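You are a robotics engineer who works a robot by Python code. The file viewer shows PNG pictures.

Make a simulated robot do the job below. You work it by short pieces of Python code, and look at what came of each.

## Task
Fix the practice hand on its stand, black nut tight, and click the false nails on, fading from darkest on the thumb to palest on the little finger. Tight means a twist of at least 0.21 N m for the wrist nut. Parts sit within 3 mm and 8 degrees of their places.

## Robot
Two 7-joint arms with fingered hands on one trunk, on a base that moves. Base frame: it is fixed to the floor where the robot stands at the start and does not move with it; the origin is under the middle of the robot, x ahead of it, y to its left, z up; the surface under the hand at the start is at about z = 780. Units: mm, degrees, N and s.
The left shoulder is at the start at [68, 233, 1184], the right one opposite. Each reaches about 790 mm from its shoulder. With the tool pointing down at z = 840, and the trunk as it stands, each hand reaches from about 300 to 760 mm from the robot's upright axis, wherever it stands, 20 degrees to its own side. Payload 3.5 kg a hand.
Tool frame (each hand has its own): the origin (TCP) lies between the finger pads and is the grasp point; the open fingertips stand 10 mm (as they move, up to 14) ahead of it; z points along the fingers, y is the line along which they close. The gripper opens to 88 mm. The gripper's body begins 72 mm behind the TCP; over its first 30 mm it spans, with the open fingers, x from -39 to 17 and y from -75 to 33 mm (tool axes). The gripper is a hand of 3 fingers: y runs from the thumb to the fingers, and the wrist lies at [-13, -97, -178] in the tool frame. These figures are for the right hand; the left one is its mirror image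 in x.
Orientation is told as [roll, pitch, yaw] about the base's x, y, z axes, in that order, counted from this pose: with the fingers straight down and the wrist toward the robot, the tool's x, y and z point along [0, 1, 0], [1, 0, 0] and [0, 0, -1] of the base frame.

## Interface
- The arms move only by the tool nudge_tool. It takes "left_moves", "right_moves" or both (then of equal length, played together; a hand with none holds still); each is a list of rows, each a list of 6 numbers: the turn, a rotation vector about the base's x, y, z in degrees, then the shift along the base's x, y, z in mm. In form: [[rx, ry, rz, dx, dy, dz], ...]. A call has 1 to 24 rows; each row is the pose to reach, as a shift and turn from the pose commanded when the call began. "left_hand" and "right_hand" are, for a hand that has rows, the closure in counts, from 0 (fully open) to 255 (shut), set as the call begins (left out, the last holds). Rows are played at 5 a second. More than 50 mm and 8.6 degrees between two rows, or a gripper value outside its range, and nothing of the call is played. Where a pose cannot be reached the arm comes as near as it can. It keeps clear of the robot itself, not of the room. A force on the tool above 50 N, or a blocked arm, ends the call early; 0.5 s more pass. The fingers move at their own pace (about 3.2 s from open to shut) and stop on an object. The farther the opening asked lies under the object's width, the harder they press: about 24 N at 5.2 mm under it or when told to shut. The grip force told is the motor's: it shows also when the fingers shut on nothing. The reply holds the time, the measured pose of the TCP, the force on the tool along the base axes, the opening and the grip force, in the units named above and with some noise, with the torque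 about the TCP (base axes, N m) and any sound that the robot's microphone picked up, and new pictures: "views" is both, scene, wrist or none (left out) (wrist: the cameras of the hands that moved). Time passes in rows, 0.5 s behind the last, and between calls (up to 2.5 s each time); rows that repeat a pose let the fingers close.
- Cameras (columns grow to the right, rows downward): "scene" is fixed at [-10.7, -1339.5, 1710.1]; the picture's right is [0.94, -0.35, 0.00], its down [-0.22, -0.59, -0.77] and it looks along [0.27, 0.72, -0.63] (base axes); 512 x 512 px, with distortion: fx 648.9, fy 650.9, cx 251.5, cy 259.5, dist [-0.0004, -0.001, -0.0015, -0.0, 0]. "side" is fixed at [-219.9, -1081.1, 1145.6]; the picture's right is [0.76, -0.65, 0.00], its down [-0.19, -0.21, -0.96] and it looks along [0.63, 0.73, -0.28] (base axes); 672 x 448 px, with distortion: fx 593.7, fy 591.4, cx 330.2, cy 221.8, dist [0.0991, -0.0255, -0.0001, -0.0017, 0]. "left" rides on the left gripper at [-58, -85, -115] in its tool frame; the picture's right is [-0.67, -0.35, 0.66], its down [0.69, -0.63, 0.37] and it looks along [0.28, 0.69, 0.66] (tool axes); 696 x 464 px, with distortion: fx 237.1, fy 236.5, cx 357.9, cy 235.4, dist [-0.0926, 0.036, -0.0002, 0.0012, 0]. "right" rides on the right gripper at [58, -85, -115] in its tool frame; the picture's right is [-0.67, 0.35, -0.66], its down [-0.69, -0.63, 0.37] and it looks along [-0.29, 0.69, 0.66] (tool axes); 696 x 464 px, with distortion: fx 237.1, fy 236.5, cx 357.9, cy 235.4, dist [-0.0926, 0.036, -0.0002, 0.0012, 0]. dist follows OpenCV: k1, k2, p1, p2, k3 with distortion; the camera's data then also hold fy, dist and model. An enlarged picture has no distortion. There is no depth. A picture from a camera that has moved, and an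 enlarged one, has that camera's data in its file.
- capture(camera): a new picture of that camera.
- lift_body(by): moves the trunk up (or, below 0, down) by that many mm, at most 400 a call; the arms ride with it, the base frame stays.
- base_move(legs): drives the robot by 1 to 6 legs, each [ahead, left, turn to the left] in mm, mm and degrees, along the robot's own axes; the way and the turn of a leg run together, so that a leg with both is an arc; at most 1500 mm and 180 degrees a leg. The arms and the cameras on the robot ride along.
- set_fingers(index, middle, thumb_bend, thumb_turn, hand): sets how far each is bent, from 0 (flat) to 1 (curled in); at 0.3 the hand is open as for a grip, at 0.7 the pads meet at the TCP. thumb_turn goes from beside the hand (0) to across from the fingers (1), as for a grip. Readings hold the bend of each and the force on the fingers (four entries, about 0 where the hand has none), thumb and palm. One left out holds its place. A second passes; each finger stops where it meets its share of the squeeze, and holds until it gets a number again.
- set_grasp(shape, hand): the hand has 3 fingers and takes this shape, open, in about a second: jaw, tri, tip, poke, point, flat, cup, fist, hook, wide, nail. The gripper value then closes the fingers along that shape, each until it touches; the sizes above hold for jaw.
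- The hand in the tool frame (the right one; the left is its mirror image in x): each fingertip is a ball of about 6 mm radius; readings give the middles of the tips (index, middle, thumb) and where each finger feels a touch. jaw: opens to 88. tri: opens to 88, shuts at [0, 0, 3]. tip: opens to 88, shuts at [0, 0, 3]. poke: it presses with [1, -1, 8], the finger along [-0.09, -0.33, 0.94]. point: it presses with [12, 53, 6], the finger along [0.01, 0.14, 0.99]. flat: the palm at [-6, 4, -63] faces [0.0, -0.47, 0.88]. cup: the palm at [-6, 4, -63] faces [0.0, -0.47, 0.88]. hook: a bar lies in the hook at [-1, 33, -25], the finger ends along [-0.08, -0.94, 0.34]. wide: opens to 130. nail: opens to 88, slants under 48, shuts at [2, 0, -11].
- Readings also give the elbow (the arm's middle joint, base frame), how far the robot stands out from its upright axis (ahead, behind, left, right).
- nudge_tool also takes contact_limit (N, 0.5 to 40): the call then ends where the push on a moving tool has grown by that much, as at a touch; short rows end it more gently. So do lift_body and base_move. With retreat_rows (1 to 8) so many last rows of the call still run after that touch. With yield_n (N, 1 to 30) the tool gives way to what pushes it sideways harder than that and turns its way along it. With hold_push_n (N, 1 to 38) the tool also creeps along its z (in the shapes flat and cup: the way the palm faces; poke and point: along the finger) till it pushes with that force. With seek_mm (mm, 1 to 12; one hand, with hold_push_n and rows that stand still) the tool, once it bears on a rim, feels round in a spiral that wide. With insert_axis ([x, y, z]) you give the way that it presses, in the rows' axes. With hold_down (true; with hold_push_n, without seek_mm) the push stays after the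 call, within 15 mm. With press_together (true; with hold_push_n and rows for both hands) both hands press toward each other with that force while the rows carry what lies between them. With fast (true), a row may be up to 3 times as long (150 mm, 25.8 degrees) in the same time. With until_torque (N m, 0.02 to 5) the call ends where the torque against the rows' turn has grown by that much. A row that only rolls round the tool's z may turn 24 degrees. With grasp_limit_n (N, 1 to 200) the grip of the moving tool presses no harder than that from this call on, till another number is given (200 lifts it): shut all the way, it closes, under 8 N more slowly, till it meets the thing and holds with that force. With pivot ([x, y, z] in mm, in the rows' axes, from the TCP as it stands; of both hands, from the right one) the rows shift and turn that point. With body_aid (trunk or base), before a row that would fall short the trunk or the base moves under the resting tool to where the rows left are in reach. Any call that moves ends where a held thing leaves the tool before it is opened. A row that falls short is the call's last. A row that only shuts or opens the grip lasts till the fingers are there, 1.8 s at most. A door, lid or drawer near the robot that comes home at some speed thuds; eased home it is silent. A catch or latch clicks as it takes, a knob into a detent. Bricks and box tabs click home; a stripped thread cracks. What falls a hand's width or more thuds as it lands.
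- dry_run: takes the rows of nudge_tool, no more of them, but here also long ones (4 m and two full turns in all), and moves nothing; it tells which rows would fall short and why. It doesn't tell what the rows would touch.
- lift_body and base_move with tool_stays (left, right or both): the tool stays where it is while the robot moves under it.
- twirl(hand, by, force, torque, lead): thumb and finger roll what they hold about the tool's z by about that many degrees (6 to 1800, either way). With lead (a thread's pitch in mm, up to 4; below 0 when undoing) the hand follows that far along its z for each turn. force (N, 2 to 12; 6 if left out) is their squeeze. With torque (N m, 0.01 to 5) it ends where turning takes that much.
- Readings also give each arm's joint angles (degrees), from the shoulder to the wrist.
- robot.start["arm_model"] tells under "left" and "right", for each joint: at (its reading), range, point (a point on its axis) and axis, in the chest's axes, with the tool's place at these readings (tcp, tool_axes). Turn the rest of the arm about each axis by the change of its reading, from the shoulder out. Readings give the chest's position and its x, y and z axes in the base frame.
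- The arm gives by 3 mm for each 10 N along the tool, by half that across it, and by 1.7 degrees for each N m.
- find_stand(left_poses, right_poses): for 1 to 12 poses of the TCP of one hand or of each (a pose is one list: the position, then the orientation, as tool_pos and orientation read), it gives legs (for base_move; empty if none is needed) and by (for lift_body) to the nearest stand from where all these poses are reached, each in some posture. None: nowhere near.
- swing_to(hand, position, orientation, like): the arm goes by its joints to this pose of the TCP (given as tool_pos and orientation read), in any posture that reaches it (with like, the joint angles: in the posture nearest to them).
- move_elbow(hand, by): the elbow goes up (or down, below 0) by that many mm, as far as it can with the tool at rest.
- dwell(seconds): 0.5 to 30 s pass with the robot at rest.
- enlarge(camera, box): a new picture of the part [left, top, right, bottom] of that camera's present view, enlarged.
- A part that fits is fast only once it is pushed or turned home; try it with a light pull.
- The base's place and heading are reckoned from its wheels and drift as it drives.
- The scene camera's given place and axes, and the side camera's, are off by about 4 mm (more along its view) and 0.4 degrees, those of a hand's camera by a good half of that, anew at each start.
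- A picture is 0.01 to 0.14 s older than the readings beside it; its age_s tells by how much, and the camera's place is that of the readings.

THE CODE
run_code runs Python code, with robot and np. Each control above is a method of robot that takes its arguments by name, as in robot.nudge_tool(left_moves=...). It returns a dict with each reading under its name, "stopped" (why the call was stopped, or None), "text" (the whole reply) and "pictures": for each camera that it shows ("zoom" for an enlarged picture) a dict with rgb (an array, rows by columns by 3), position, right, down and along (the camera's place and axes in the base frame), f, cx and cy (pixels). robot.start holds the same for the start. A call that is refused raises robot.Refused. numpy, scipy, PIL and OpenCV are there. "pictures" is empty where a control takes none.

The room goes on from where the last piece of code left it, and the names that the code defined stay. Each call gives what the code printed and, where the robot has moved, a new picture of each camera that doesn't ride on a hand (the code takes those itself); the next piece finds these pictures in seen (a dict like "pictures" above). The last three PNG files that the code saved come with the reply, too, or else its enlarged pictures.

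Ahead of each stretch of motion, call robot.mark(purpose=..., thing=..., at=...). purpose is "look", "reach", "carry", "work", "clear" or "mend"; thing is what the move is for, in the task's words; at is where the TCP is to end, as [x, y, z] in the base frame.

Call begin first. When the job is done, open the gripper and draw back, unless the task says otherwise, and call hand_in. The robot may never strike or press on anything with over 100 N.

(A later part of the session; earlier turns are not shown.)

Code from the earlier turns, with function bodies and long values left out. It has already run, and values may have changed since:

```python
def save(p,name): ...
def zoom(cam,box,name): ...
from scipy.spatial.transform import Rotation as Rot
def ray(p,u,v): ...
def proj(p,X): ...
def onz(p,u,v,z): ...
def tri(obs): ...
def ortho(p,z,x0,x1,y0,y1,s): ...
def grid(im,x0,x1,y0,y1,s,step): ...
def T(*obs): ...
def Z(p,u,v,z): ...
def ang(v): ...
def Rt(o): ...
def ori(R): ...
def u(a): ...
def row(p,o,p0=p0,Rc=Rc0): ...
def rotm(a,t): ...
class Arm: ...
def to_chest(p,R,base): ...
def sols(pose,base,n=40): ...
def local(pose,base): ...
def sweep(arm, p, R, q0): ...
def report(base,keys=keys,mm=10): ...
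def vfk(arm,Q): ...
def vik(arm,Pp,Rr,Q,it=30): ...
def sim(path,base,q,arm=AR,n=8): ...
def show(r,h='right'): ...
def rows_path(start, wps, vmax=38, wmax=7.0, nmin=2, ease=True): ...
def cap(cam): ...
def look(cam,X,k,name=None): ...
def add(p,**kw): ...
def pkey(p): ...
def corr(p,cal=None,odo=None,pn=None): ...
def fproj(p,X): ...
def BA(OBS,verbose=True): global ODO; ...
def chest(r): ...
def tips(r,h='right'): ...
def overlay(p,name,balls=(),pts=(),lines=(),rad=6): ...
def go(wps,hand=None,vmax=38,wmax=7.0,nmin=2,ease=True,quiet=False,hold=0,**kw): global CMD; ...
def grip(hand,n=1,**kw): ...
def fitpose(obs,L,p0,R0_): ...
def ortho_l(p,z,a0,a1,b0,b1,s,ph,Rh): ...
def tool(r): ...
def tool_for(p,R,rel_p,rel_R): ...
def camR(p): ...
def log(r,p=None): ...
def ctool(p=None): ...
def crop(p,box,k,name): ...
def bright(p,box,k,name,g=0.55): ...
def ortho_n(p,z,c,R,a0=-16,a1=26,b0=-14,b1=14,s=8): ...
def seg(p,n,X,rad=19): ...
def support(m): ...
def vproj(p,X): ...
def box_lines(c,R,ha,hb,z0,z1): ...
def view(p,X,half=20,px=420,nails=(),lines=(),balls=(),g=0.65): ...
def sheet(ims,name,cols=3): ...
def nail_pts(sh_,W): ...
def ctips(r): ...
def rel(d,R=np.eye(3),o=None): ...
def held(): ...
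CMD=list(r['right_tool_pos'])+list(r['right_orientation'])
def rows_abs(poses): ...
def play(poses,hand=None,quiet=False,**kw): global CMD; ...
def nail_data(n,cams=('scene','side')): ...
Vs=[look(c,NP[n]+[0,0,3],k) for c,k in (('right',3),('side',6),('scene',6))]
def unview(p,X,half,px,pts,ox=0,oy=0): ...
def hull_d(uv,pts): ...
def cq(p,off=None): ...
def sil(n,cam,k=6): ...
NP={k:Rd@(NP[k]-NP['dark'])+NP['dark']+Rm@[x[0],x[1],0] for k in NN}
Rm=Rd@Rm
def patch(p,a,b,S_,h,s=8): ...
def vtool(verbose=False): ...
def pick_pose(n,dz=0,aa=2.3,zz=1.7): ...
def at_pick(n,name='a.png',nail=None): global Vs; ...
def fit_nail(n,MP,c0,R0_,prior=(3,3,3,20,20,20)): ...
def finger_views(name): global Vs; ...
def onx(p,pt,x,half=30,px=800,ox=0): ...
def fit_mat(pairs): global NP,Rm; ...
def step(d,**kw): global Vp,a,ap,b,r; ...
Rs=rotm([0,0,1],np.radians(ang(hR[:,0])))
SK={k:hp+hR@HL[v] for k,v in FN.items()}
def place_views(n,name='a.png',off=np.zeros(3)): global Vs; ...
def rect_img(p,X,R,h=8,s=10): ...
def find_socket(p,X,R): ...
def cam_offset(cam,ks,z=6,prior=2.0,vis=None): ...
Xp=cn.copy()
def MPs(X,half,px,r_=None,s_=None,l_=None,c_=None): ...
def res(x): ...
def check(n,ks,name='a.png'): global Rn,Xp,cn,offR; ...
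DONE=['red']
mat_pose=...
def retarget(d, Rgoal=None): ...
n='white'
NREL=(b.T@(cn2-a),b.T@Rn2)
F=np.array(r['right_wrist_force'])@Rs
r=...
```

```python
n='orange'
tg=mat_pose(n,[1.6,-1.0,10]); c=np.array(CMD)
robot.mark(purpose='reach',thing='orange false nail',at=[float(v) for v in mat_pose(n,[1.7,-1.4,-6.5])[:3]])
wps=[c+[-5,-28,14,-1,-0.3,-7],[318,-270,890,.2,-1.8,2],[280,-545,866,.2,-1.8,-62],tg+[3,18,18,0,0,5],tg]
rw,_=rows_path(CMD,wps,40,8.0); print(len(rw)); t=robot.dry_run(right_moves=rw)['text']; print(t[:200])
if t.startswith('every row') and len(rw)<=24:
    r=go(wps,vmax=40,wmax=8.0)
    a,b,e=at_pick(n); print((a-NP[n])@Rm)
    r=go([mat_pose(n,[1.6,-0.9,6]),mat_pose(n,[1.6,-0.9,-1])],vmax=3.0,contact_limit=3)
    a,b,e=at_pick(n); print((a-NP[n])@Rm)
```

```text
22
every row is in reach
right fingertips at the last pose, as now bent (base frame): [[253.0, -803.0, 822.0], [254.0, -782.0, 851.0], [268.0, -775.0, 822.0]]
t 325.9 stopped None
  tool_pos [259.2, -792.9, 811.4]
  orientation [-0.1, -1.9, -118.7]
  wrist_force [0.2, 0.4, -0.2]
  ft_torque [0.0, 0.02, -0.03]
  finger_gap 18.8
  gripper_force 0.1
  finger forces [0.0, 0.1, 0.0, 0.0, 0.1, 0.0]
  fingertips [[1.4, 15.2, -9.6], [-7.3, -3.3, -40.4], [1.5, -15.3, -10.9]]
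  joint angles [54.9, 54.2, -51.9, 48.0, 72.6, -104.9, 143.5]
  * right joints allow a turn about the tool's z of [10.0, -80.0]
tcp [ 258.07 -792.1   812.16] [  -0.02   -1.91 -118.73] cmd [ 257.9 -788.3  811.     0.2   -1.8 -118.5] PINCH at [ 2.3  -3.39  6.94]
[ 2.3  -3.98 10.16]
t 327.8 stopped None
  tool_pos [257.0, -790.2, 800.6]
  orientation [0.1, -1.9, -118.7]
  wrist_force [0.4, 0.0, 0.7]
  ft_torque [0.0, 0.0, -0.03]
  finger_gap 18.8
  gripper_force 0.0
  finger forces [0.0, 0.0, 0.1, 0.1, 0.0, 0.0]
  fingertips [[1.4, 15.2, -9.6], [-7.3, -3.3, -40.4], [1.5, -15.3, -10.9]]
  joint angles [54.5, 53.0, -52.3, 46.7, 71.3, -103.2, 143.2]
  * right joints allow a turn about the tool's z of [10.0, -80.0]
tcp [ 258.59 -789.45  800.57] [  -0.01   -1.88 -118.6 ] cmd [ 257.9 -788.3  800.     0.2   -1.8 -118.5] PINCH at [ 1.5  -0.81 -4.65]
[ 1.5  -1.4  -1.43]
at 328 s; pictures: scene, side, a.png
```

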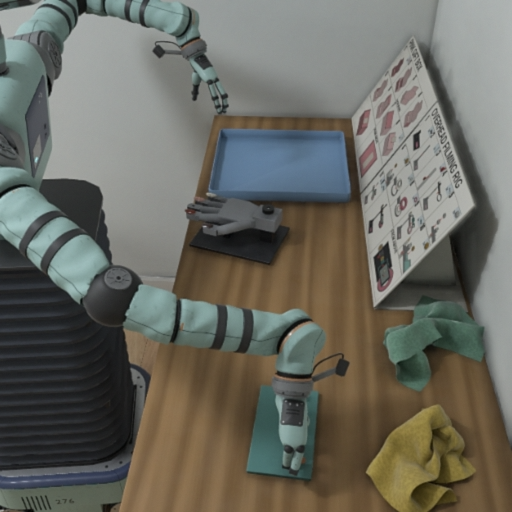

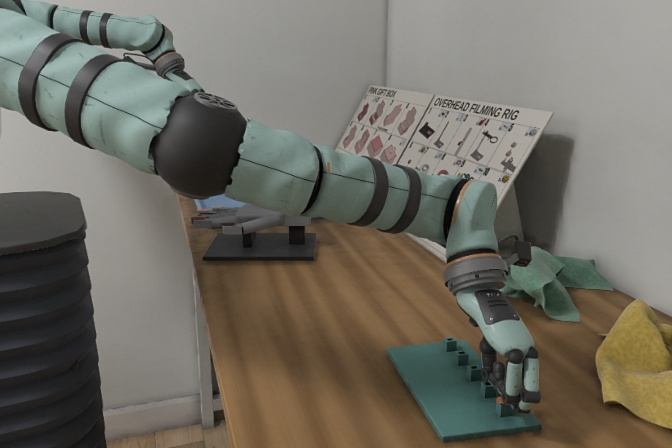

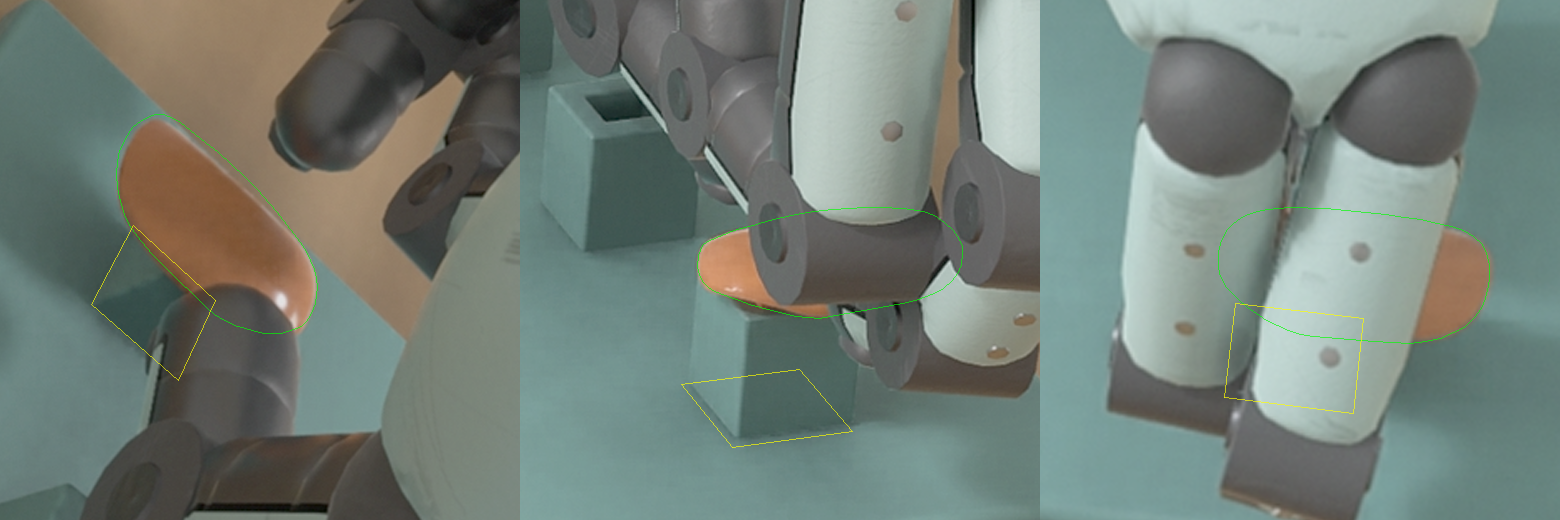

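```python
r=go([mat_pose(n,[1.7,-0.8,-3.2]),mat_pose(n,[1.7,-1.0,-5.5])],vmax=2.2,contact_limit=3)
a,b,e=at_pick(n,'b.png'); pe=(a-NP[n])@Rm; print(pe)
if not r['stopped'] and pe[2]<-5.2 and max(r['right_finger forces'])<0.6:
    r=play([rel([0,-0.6,0.0],Rm)]*4,hand=255,grasp_limit_n=7)
    a,b,e=at_pick(n); print((a-NP[n])@Rm, np.array(r['right_wrist_force'])@Rm)
```

```text
t 328.9 stopped None
  tool_pos [258.7, -788.4, 795.5]
  orientation [0.1, -1.9, -118.7]
  wrist_force [0.1, -0.1, -0.6]
  ft_torque [-0.01, -0.02, 0.04]
  finger_gap 18.8
  gripper_force 0.0
  finger forces [0.1, 0.0, 0.1, 0.0, 0.0, 0.1]
  fingertips [[1.4, 15.2, -9.6], [-7.3, -3.3, -40.4], [1.5, -15.3, -10.9]]
  joint angles [54.5, 52.4, -52.4, 45.8, 70.8, -102.4, 142.9]
  * right joints allow a turn about the tool's z of [10.0, -80.0]
screws [0.56 0.26 1.42] 0.514729917049408
tcp [ 258.9  -788.67  796.4 ] [   0.     -1.94 -118.62] cmd [ 258.  -788.4  795.5    0.2   -1.8 -118.5] PINCH at [ 1.39  0.02 -8.82]
[ 1.39 -0.57 -5.6 ]
t 330.5 stopped None
  tool_pos [258.9, -789.0, 796.0]
  orientation [0.1, -1.9, -118.7]
  wrist_force [-1.1, 0.7, 1.2]
  ft_torque [-0.02, -0.03, -0.01]
  finger_gap 8.8
  gripper_force 5.0
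  finger forces [5.4, 0.0, 0.1, 0.1, 4.6, 0.0]
  fingertips [[2.7, 8.2, -10.3], [-6.8, -4.0, -44.6], [2.3, -12.2, -12.5]]
  joint angles [54.6, 52.3, -52.4, 45.7, 70.8, -102.4, 142.8]
  * left_mean force [0.23, -0.25, -0.05]
  * right_mean force [-0.16, -0.54, 1.45]
  * right_touch [[2.4, 4.7, -7.2], None, [2.5, -9.9, -6.9]]
  * right joints allow a turn about the tool's z of [10.0, -80.0]
screws [0.56 0.26 1.42] 0.5400576591491699
tcp [ 258.36 -788.93  797.06] [   0.07   -1.85 -118.69] cmd [ 257.7 -788.9  795.5    0.2   -1.8 -118.5] PINCH at [ 1.05 -0.46 -8.16]
[ 1.04 -1.06 -4.94] [-1.3   0.09  1.2 ]
at 331 s; pictures: scene, side, b.png, a.png
```

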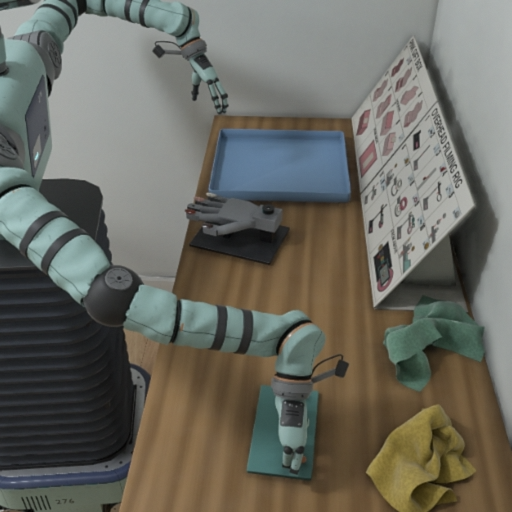

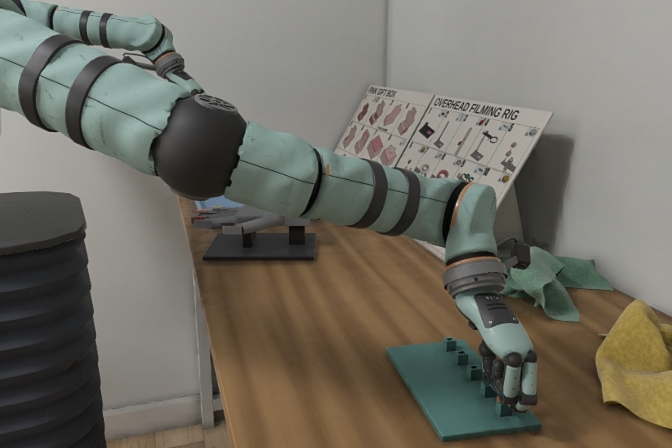

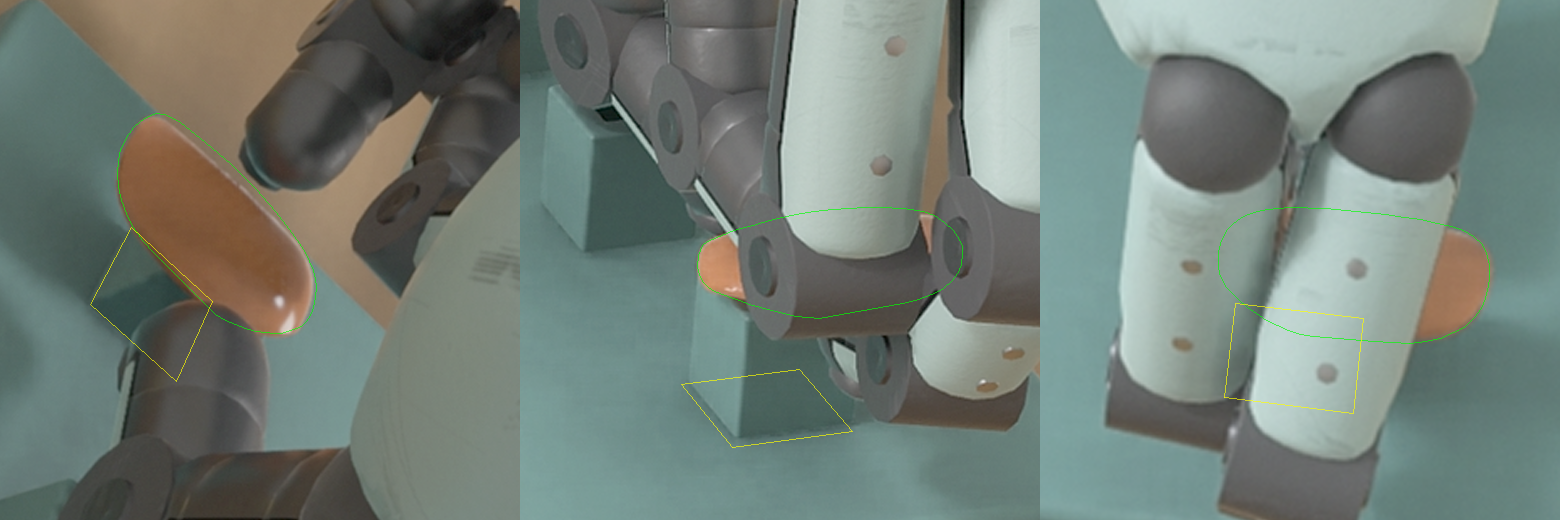

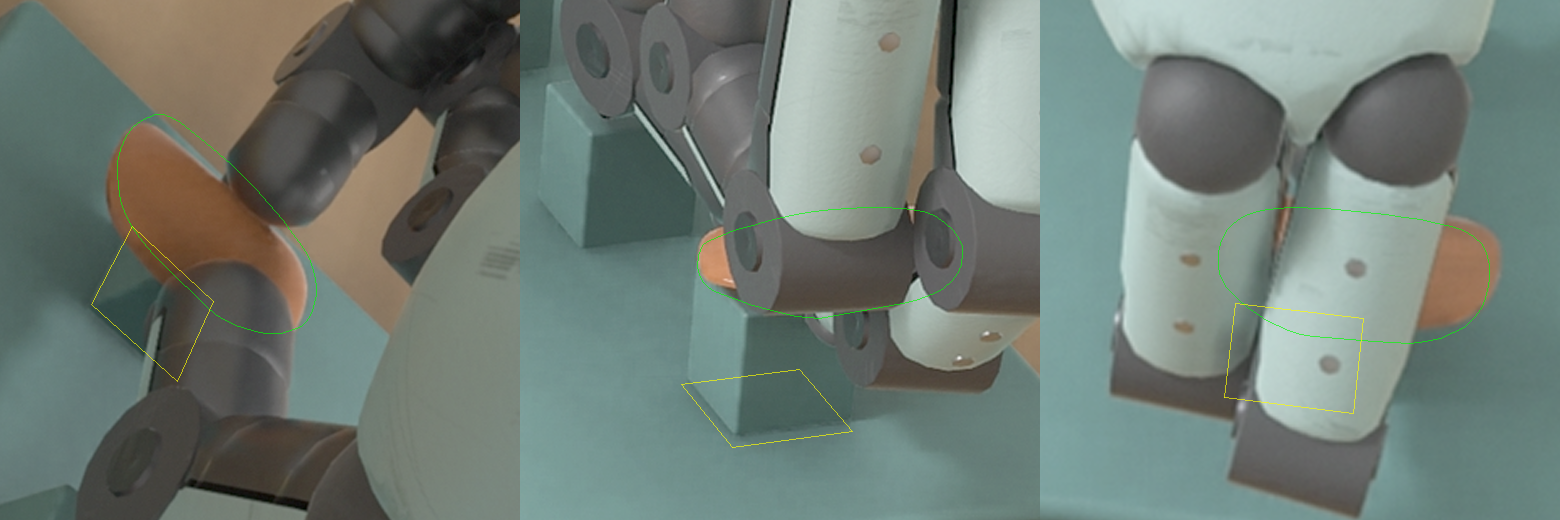

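```python
robot.mark(purpose='carry',thing='orange false nail',at=[292.,-98.,844.])
r=play([rel([-0.15,0,z],Rm) for z in (0.5,1.0,1.5,2.0,2.6,3.3,4.1,5.0)])
a,b,e=at_pick(n,'b.png'); print((a-NP[n])@Rm, np.array(r['right_wrist_force'])@Rm)
ff=r['right_finger forces']
if r['right_wrist_force'][2]>-0.9 and min(ff[0],ff[4])>3 and r['right_finger_gap']>3.5:
    r=play([rel([0,0,z],Rm) for z in (1.0,2.4,4.4,7)],grasp_limit_n=5)
    a,b,e=at_pick(n)
```

```text
t 332.3 stopped None
  tool_pos [258.1, -789.2, 800.3]
  orientation [0.1, -2.0, -118.6]
  wrist_force [-0.2, 0.7, 0.7]
  ft_torque [-0.01, 0.01, 0.0]
  finger_gap 8.6
  gripper_force 5.0
  finger forces [4.6, 0.0, 0.0, 0.1, 4.5, 0.0]
  fingertips [[2.7, 8.2, -10.3], [-6.8, -4.0, -44.6], [2.3, -12.2, -12.5]]
  joint angles [54.4, 53.2, -52.0, 47.4, 71.5, -103.8, 143.6]
  * right_touch [[0.8, 4.4, -7.1], None, [4.1, -9.4, -6.7]]
  * right joints allow a turn about the tool's z of [10.0, -80.0]
tcp [ 258.45 -788.41  801.6 ] [   0.09   -1.87 -118.65] cmd [ 257.5 -788.8  800.5    0.2   -1.8 -118.5] PINCH at [ 0.88  0.04 -3.62]
[ 0.87 -0.55 -0.4 ] [-0.51  0.52  0.7 ]
t 333.6 stopped None
  tool_pos [258.1, -789.5, 808.7]
  orientation [0.1, -1.9, -118.8]
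  wrist_force [0.5, 0.7, -0.6]
  ft_torque [0.04, 0.0, 0.0]
  finger_gap 5.9
  gripper_force 4.6
  finger forces [5.9, 0.0, 0.0, 0.0, 5.7, 0.0]
  fingertips [[3.5, 7.3, -9.5], [-6.8, -2.4, -46.3], [2.3, -12.2, -12.5]]
  joint angles [54.4, 54.0, -51.5, 48.7, 72.3, -105.2, 144.1]
  * right_touch [[2.0, 4.1, -6.4], None, [2.7, -9.4, -5.9]]
  * right joints allow a turn about the tool's z of [10.0, -90.0]
tcp [ 257.69 -789.01  809.49] [   0.12   -1.95 -118.65] cmd [ 257.5 -788.8  807.5    0.2   -1.8 -118.5] PINCH at [ 0.5  -0.85  4.27]
at 334 s; pictures: scene, side, b.png, a.png
```

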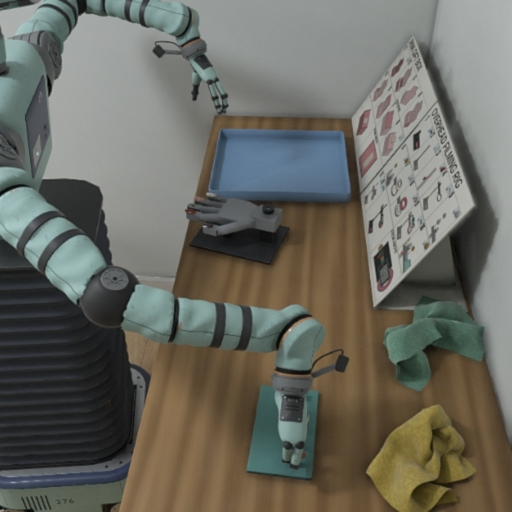

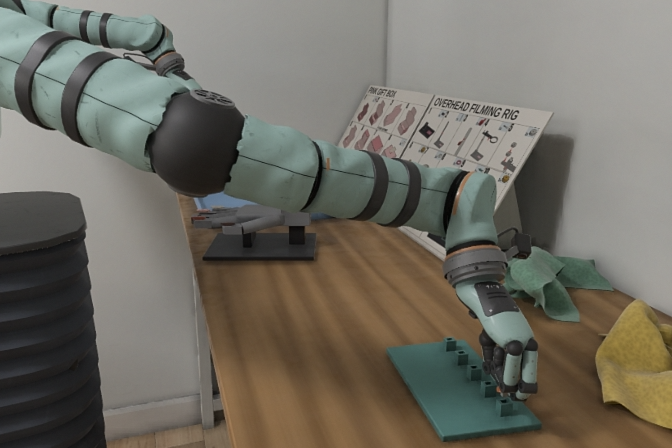

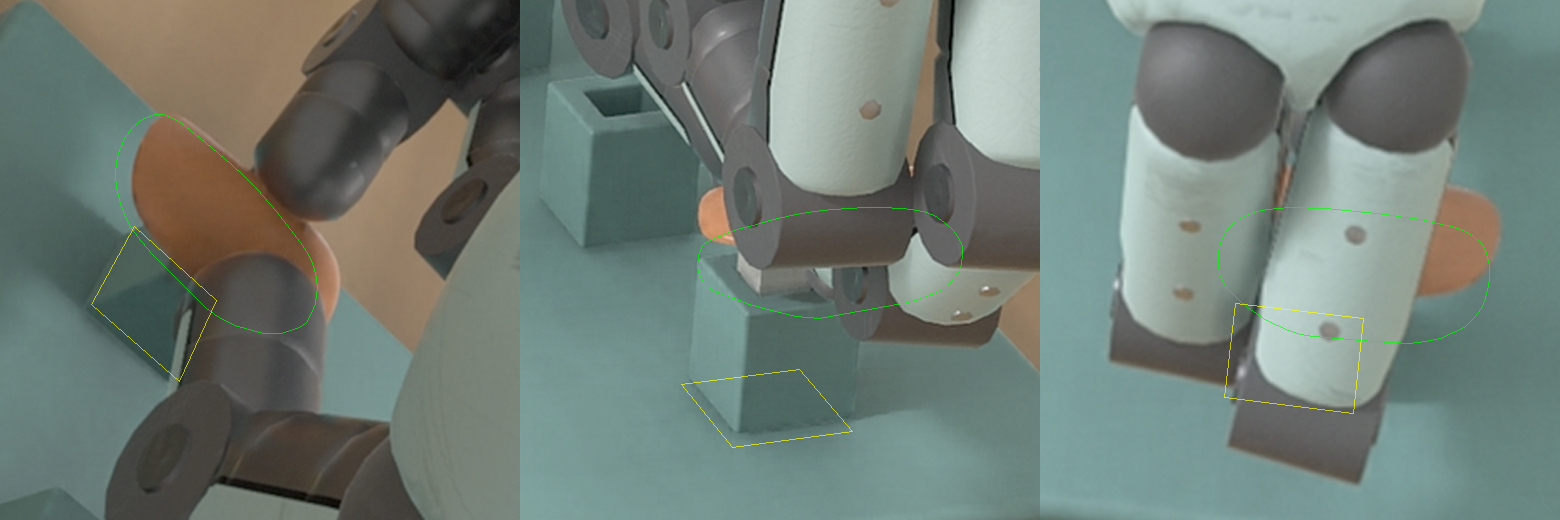

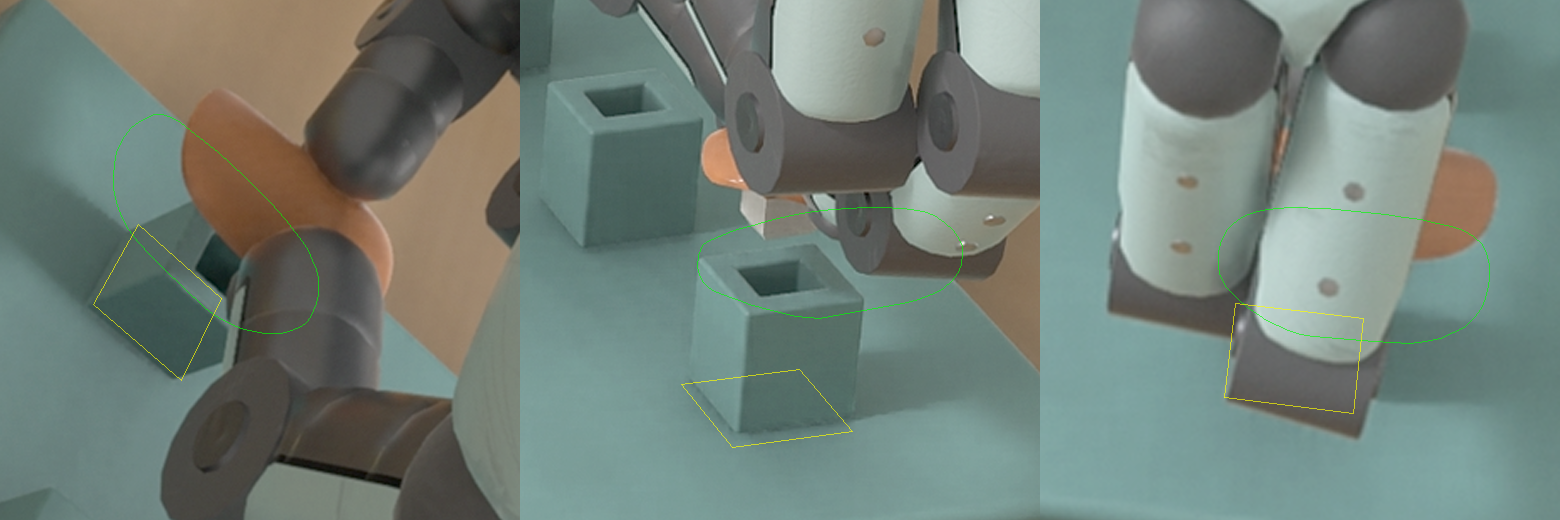

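```python
X=NP[n]+[0,0,3]
MP=[(Vs[0],unview(Vs[0],X,26,520,[(218,88),(199,100),(186,130),(181,165),(190,198),(210,230),(230,252),(245,99),(285,132),(368,205),(387,235),(393,262),(389,290)],0,0)),
(Vs[1],unview(Vs[1],X,26,520,[(701,158),(706,138),(722,128),(708,178),(738,188)],520,0)),
(Vs[2],unview(Vs[2],X,26,520,[(1448,147),(1478,155),(1494,172),(1495,205),(1483,232),(1455,253),(1422,260)],1040,0))]
cn,Rn=fit_nail(n,MP,NP[n]+[0,0,10],Rm)
NREL=(b.T@(cn-a),b.T@Rn); print(NREL)
offL=cam_offset('left',['orange'],6)
tg=np.array(tool_for(SK[n]+[0,0,14]+Rs@[0.0,-0.6,0],Rs,*NREL)); c=np.array(CMD); print(tg)
wps=[c+[0,6,24,0,0,4],[280,-525,868,0,-1.8,-62],[288,-260,886,0,-1.8,8],tg+[0,-16,18,0,0,-5],tg]
rw,XX=rows_path(CMD,wps,40,7.9); print(len(rw)); print(XX[-8:])
t=robot.dry_run(right_moves=rw)['text']; print(t)
if t.startswith('every row') and len(rw)<=24 and np.abs(tg[3:5]).max()<9:
    r=go(wps,vmax=40,wmax=7.9)
    print(r.get('heard'))
    check(n,['orange'])
```

```text
nail [-0.16  1.2   1.55 -1.26  0.61  1.98] rms 0.17589845971141774
(array([-0.65, -2.51, -4.15]), array([[ 1.  , -0.04,  0.01],
       [-0.04, -1.  ,  0.01],
       [ 0.01, -0.01, -1.  ]]))
left orange 3.95 (np.float64(0.5), np.float64(1.0)) | 
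 off [ 1.01  0.17 -0.25] [0.0]
[293.46 -98.63 855.53   0.68  -0.67  46.5 ]
22
[[ 286.48 -309.98  885.15    0.     -1.8    -4.81]
 [ 287.36 -279.67  885.87    0.     -1.8     3.09]
 [ 288.46 -247.52  885.93    0.02   -1.77   10.98]
 [ 290.03 -212.24  884.92    0.17   -1.52   18.88]
 [ 291.72 -175.88  882.55    0.4    -1.13   26.77]
 [ 293.03 -141.21  878.53    0.6    -0.79   34.66]
 [ 293.46 -111.01  871.63    0.68   -0.67   42.55]
 [ 293.46  -98.63  855.53    0.68   -0.67   46.5 ]]
every row is in reach
right fingertips at the last pose, as now bent (base frame): [[297.0, -92.0, 866.0], [298.0, -106.0, 903.0], [284.0, -106.0, 868.0]]
t 339.0 stopped None
  tool_pos [292.0, -97.5, 856.8]
  orientation [0.6, -0.8, 46.4]
  wrist_force [-0.3, 0.5, 0.8]
  ft_torque [0.0, 0.0, -0.01]
  finger_gap 5.6
  gripper_force 4.8
  finger forces [7.7, 0.0, 0.1, 0.0, 9.8, 0.0]
  fingertips [[3.5, 7.3, -9.5], [-6.8, -1.3, -47.7], [2.3, -12.2, -12.5]]
  joint angles [68.5, 21.6, -74.2, 104.1, 61.7, -69.5, 56.1]
  * right_touch [[0.8, 4.0, -5.8], None, [3.7, -9.2, -6.5]]
  * right joints allow a turn about the tool's z of [80.0, -130.0]
None
right orange 2.98 (np.float64(0.1), np.float64(0.9)) | 
 off [0.36 0.55 0.38] [0.0]
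nail rel socket [ 1.87 -0.36 16.29] [-0.1   0.06 -0.13]
at 339 s; pictures: scene, side, a.png
```

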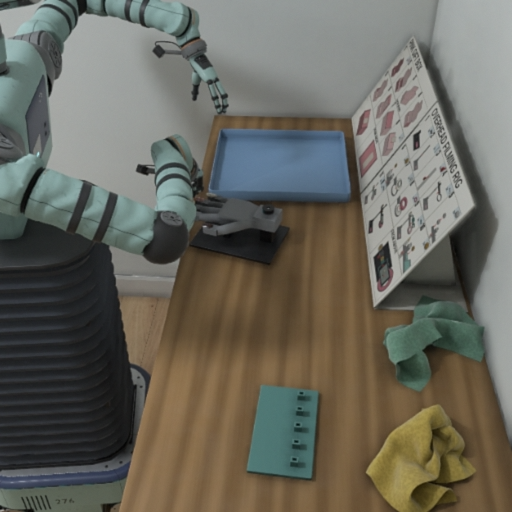

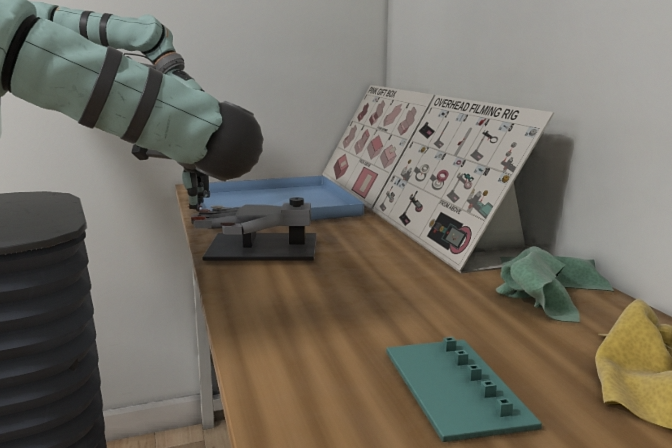

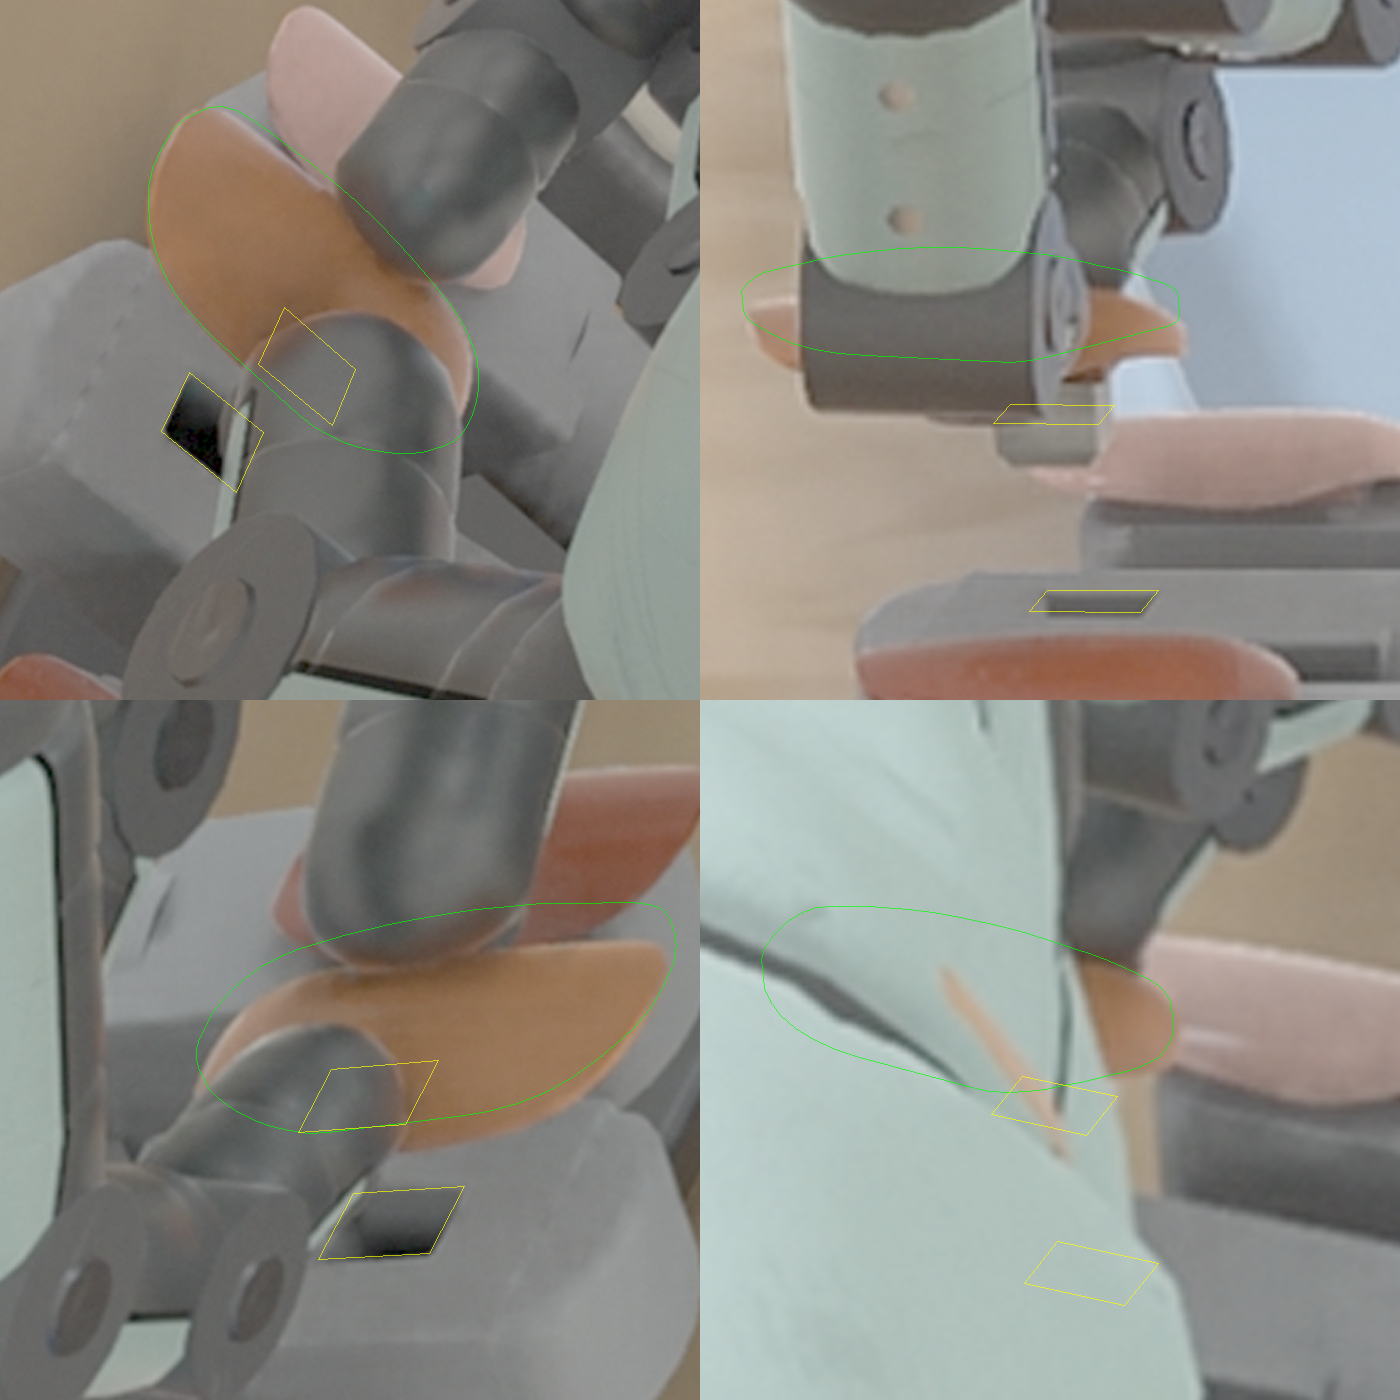

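```python
MP=MPs(Xp,22,700,r_=[(212,106),(185,120),(160,160),(148,210),(155,260),(182,310),(215,345),(248,120),(300,168),(450,300),(468,335),(475,375),(468,405)],
 s_=[(748,315),(754,300),(790,295),(760,350),(795,370),(1095,287),(1145,298),(1178,320),(1187,342),(1178,358),(1100,378)],
 l_=[(201,1090),(215,1050),(255,1000),(310,972),(520,944),(600,940),(650,939),(668,960),(655,1000),(610,1080),(560,1120),(490,1143),(410,1154)],
 c_=[(1090,963),(1145,978),(1172,1002),(1179,1030),(1168,1062),(1125,1078)])
d_=(cn-Vs[0]['position']); d_/=np.linalg.norm(d_); p0=Vs[0]['position'].copy()
a=cn-(Rn@NREL[1].T)@NREL[0]; b=Rn@NREL[1].T
cn2,Rn2=fit_nail(n,MP,cn,Rn); s_=(cn2-cn)@d_; print('along ray',s_)
Vs[0]['position']=p0+d_*s_; a=a+d_*s_
cn2,Rn2=fit_nail(n,MP,cn+d_*s_,Rn); eu=Rot.from_matrix(Rs.T@Rn2).as_euler('xyz',degrees=True); pe=(cn2-SK[n])@Rs; print(pe,eu,'peg end',(cn2+Rn2@[0,0,-5.7]-SK[n])@Rs)
NREL=(b.T@(cn2-a),b.T@Rn2); print(NREL)
t_=retarget([-0.6,np.clip(-0.3-pe[1],-1,1),-5.8]); print(t_,CMD)
if np.abs(eu).max()<8:
    r=go(t_,vmax=2.5,wmax=3)
    check(n,['orange'])
```

```text
nail [-0.23 -1.   -1.2  -1.42  0.24 -0.17] rms 0.3383780733402758
along ray 1.52366357655988
nail [ 0.35 -0.16 -0.1  -0.96  0.15 -0.04] rms 0.3500610463239452
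[ 1.61 -1.34 15.07] [-1.06  0.21 -0.17] peg end [ 1.59 -1.45  9.37]
(array([-0.29, -2.36, -4.05]), array([[ 1.  , -0.04,  0.01],
       [-0.04, -1.  , -0.01],
       [ 0.01,  0.  , -1.  ]]))
[293.2  -99.82 849.69   0.79   0.3   46.54] [293.4630300315457, -98.62881876610885, 855.52795440908, 0.677122429073667, -0.6659304292607737, 46.50307216314442]
t 340.3 stopped None
  tool_pos [294.1, -100.0, 850.4]
  orientation [0.9, 0.0, 46.4]
  wrist_force [1.0, -0.1, 0.1]
  ft_torque [-0.04, 0.0, -0.02]
  finger_gap 5.6
  gripper_force 5.1
  finger forces [7.8, 0.0, 0.2, 0.1, 9.9, 0.0]
  fingertips [[3.5, 7.3, -9.5], [-6.8, -1.3, -47.7], [2.3, -12.2, -12.5]]
  joint angles [68.1, 21.4, -74.6, 102.9, 62.0, -68.8, 55.1]
  * right_touch [[0.9, 4.3, -5.5], None, [3.0, -10.0, -5.5]]
  * right joints allow a turn about the tool's z of [90.0, -130.0]
right orange 1.02 (np.float64(1.1), np.float64(-3.8)) | 
 off [0. 0. 0.] []
nail rel socket [-0.18 -0.17  9.3 ] [-0.35 -0.08 -0.13]
at 340 s; pictures: scene, side, a.png
```

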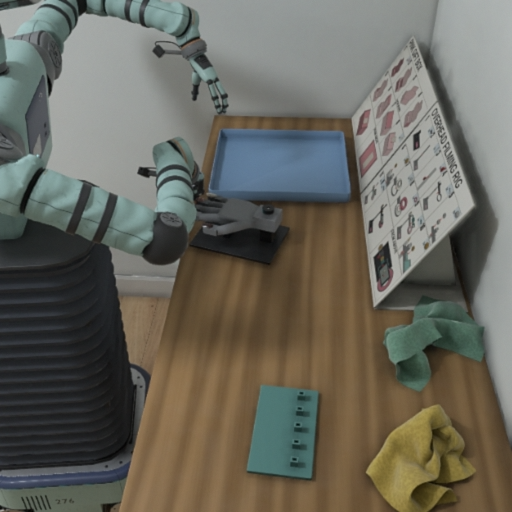

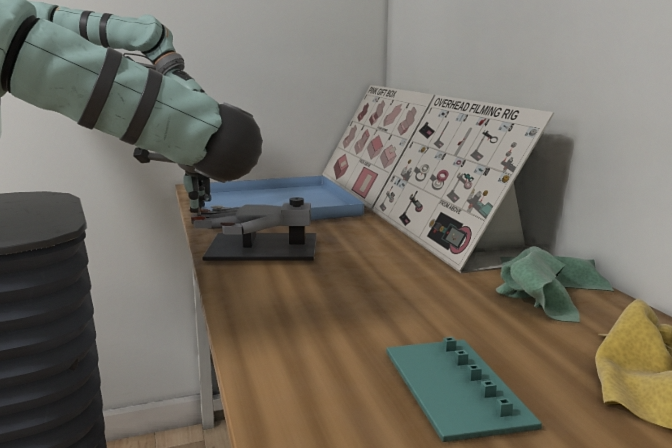

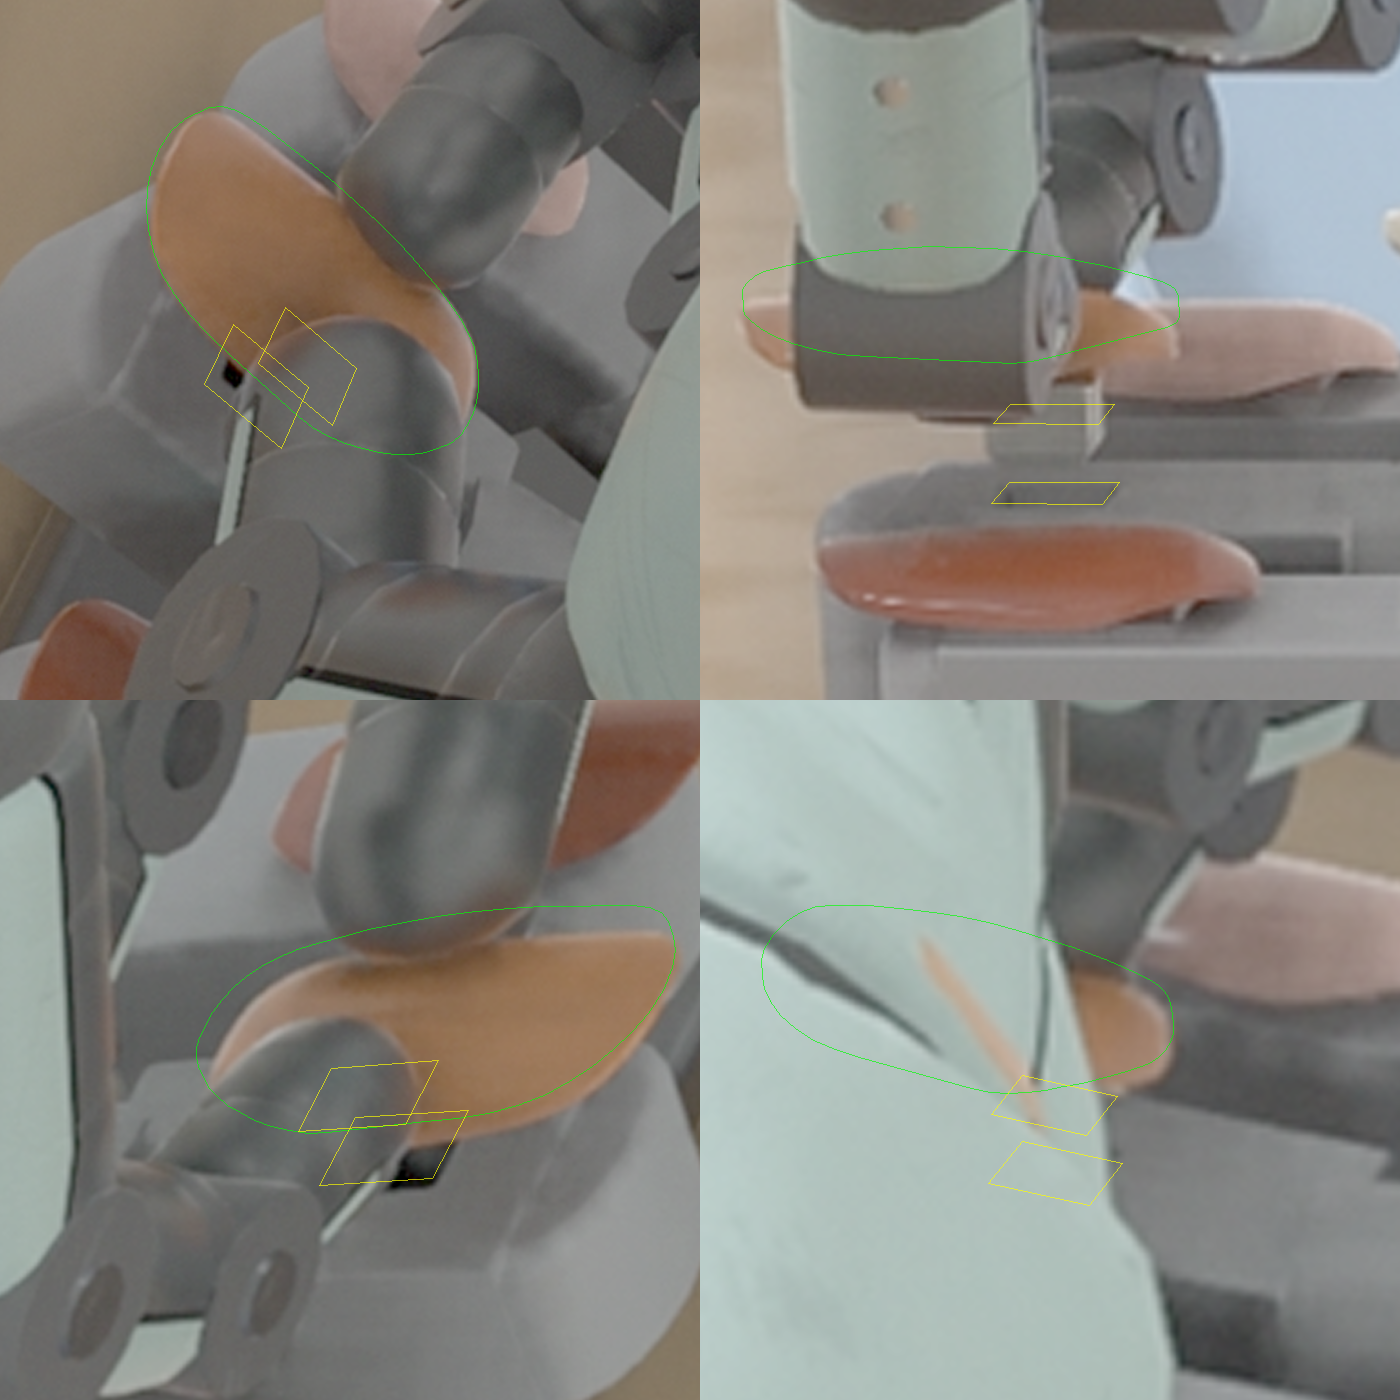

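```python
robot.mark(purpose='carry',thing='orange false nail',at=[float(v) for v in np.array(CMD[:3])-[0,0,6]])
r=play([rel([da,0.1,-z],Rs) for da,z in ((-0.3,0.7),(-0.5,1.4),(-0.5,2.1),(-0.5,2.8),(-0.5,3.6),(-0.5,4.4),(-0.5,5.2),(-0.5,6.0))],contact_limit=3)
print(r.get('heard'),np.array(r['right_wrist_force'])@Rs)
check(n,[])
```

```text
t 342.3 stopped None
  tool_pos [293.8, -99.3, 844.1]
  orientation [0.7, 0.5, 46.4]
  wrist_force [-2.4, 0.7, -0.1]
  ft_torque [-0.04, 0.01, 0.0]
  finger_gap 5.6
  gripper_force 5.1
  finger forces [9.2, 0.0, 0.0, 0.0, 10.4, 0.1]
  fingertips [[3.5, 7.3, -9.5], [-6.8, -1.3, -47.7], [2.3, -12.2, -12.5]]
  joint angles [67.9, 21.0, -75.0, 101.9, 62.0, -68.4, 54.5]
  * right_touch [[1.0, 4.8, -5.5], None, [3.3, -8.5, -6.4]]
  * right joints allow a turn about the tool's z of [90.0, -130.0]
None [ 2.27  1.06 -0.1 ]

 off [0. 0. 0.] []
nail rel socket [-0.95 -0.83  1.69] [ 0.16  0.11 -0.13]
at 342 s; pictures: scene, side, a.png
```

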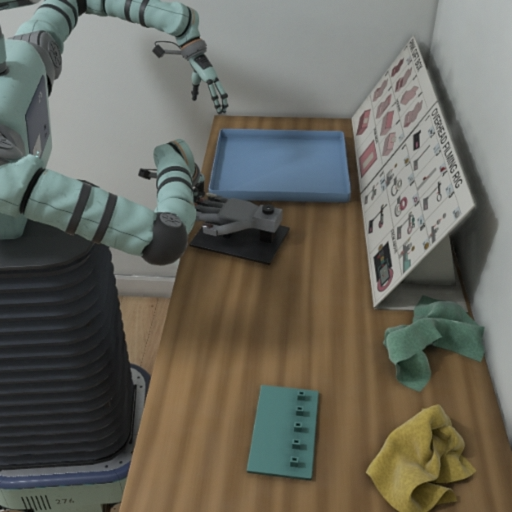

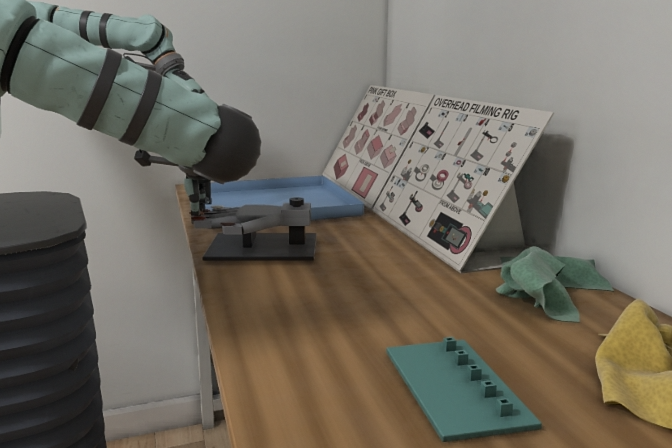

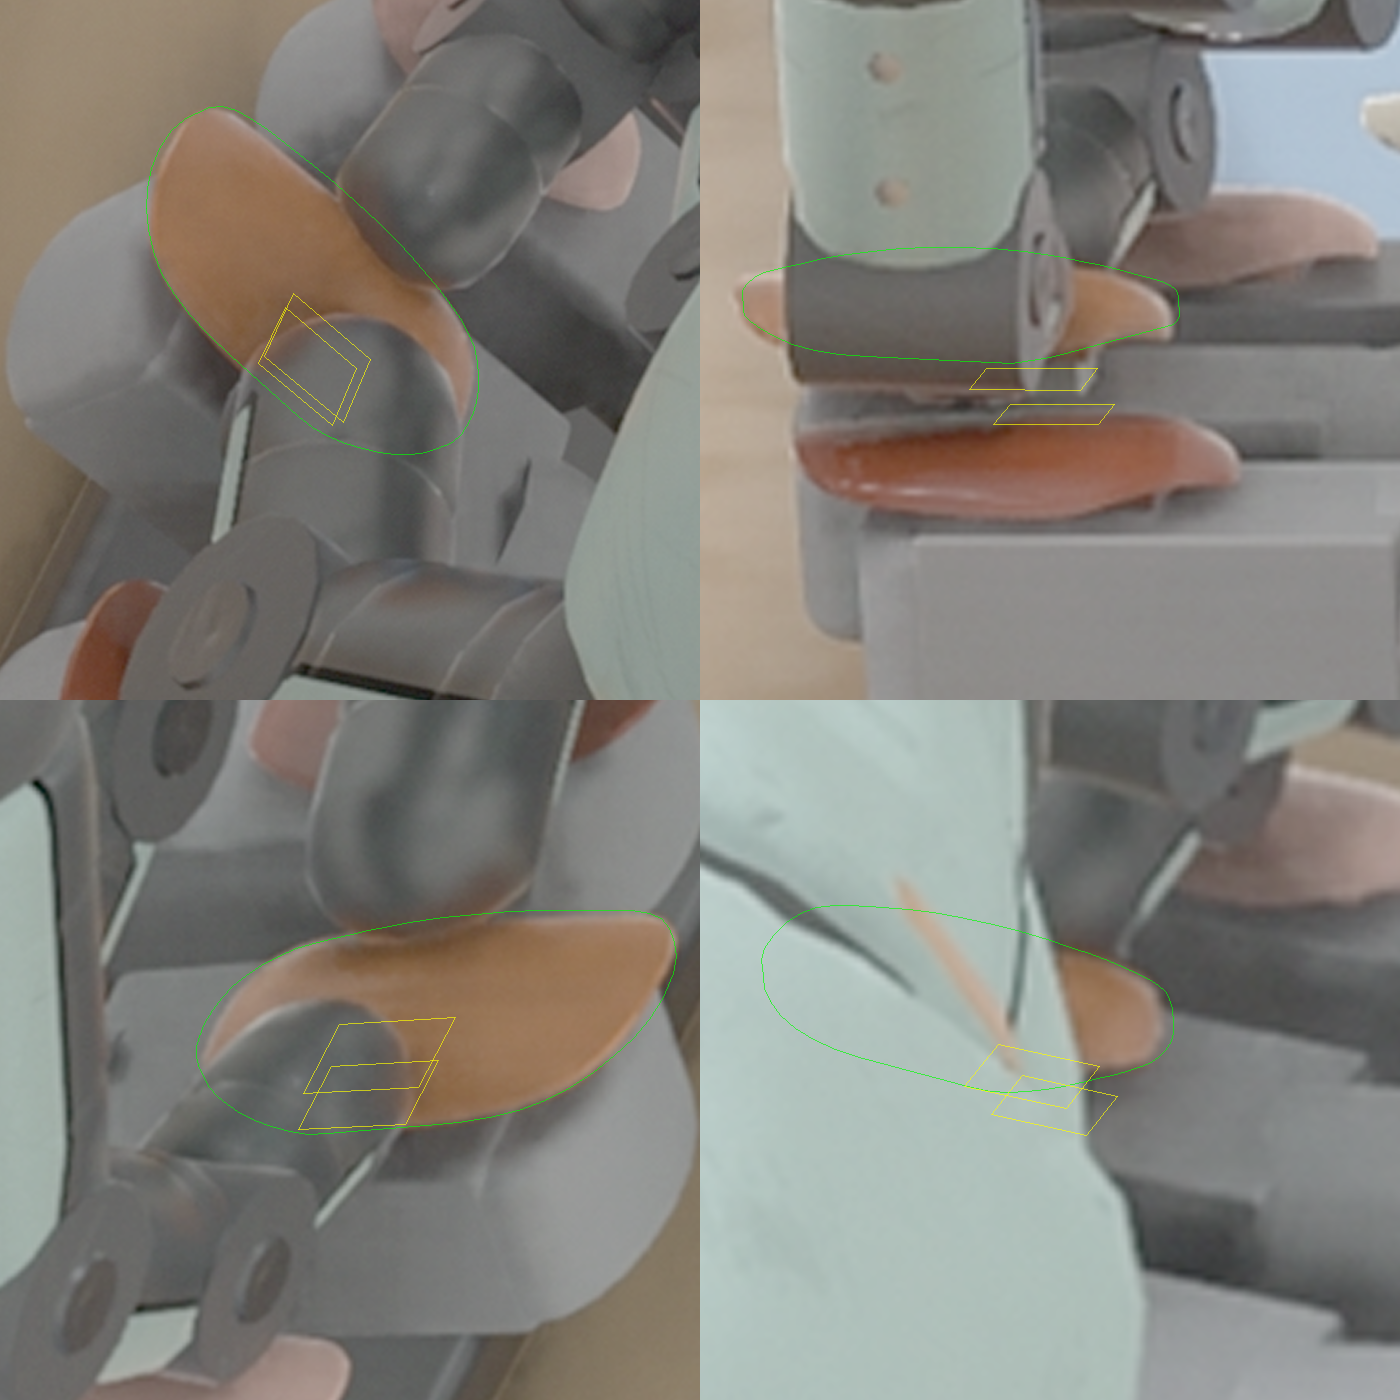

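```python
c_in=np.array(CMD)
robot.mark(purpose='clear',thing='orange false nail',at=[float(v) for v in c_in[:3]+[0,0,8]])
r=play([rel([da,db,z],Rs) for da,db,z in ((0.3,0.2,0),(0.5,0.3,0),(0.5,0.9,0.1),(0.5,1.5,0.3),(0.5,1.9,0.6))],hand=202)
print(r.get('heard'),np.array(r['right_wrist_force'])@Rs)
check(n,[])
```

```text
t 344.6 stopped None
  tool_pos [293.7, -102.3, 845.2]
  orientation [0.7, 0.5, 46.4]
  wrist_force [-0.4, 0.8, 0.3]
  ft_torque [0.01, 0.02, 0.01]
  finger_gap 18.1
  gripper_force 0.0
  finger forces [0.0, 0.0, 0.0, 0.0, 0.0, 0.0]
  fingertips [[2.3, 14.8, -10.7], [-7.1, -2.7, -40.0], [2.0, -16.5, -11.7]]
  joint angles [67.8, 21.4, -74.9, 102.6, 62.0, -68.7, 54.8]
  * right joints allow a turn about the tool's z of [90.0, -130.0]
None [ 0.83 -0.34  0.3 ]

 off [0. 0. 0.] []
nail rel socket [-0.28  1.03  2.8 ] [ 0.13 -0.01 -0.17]
at 345 s; pictures: scene, side, a.png
```

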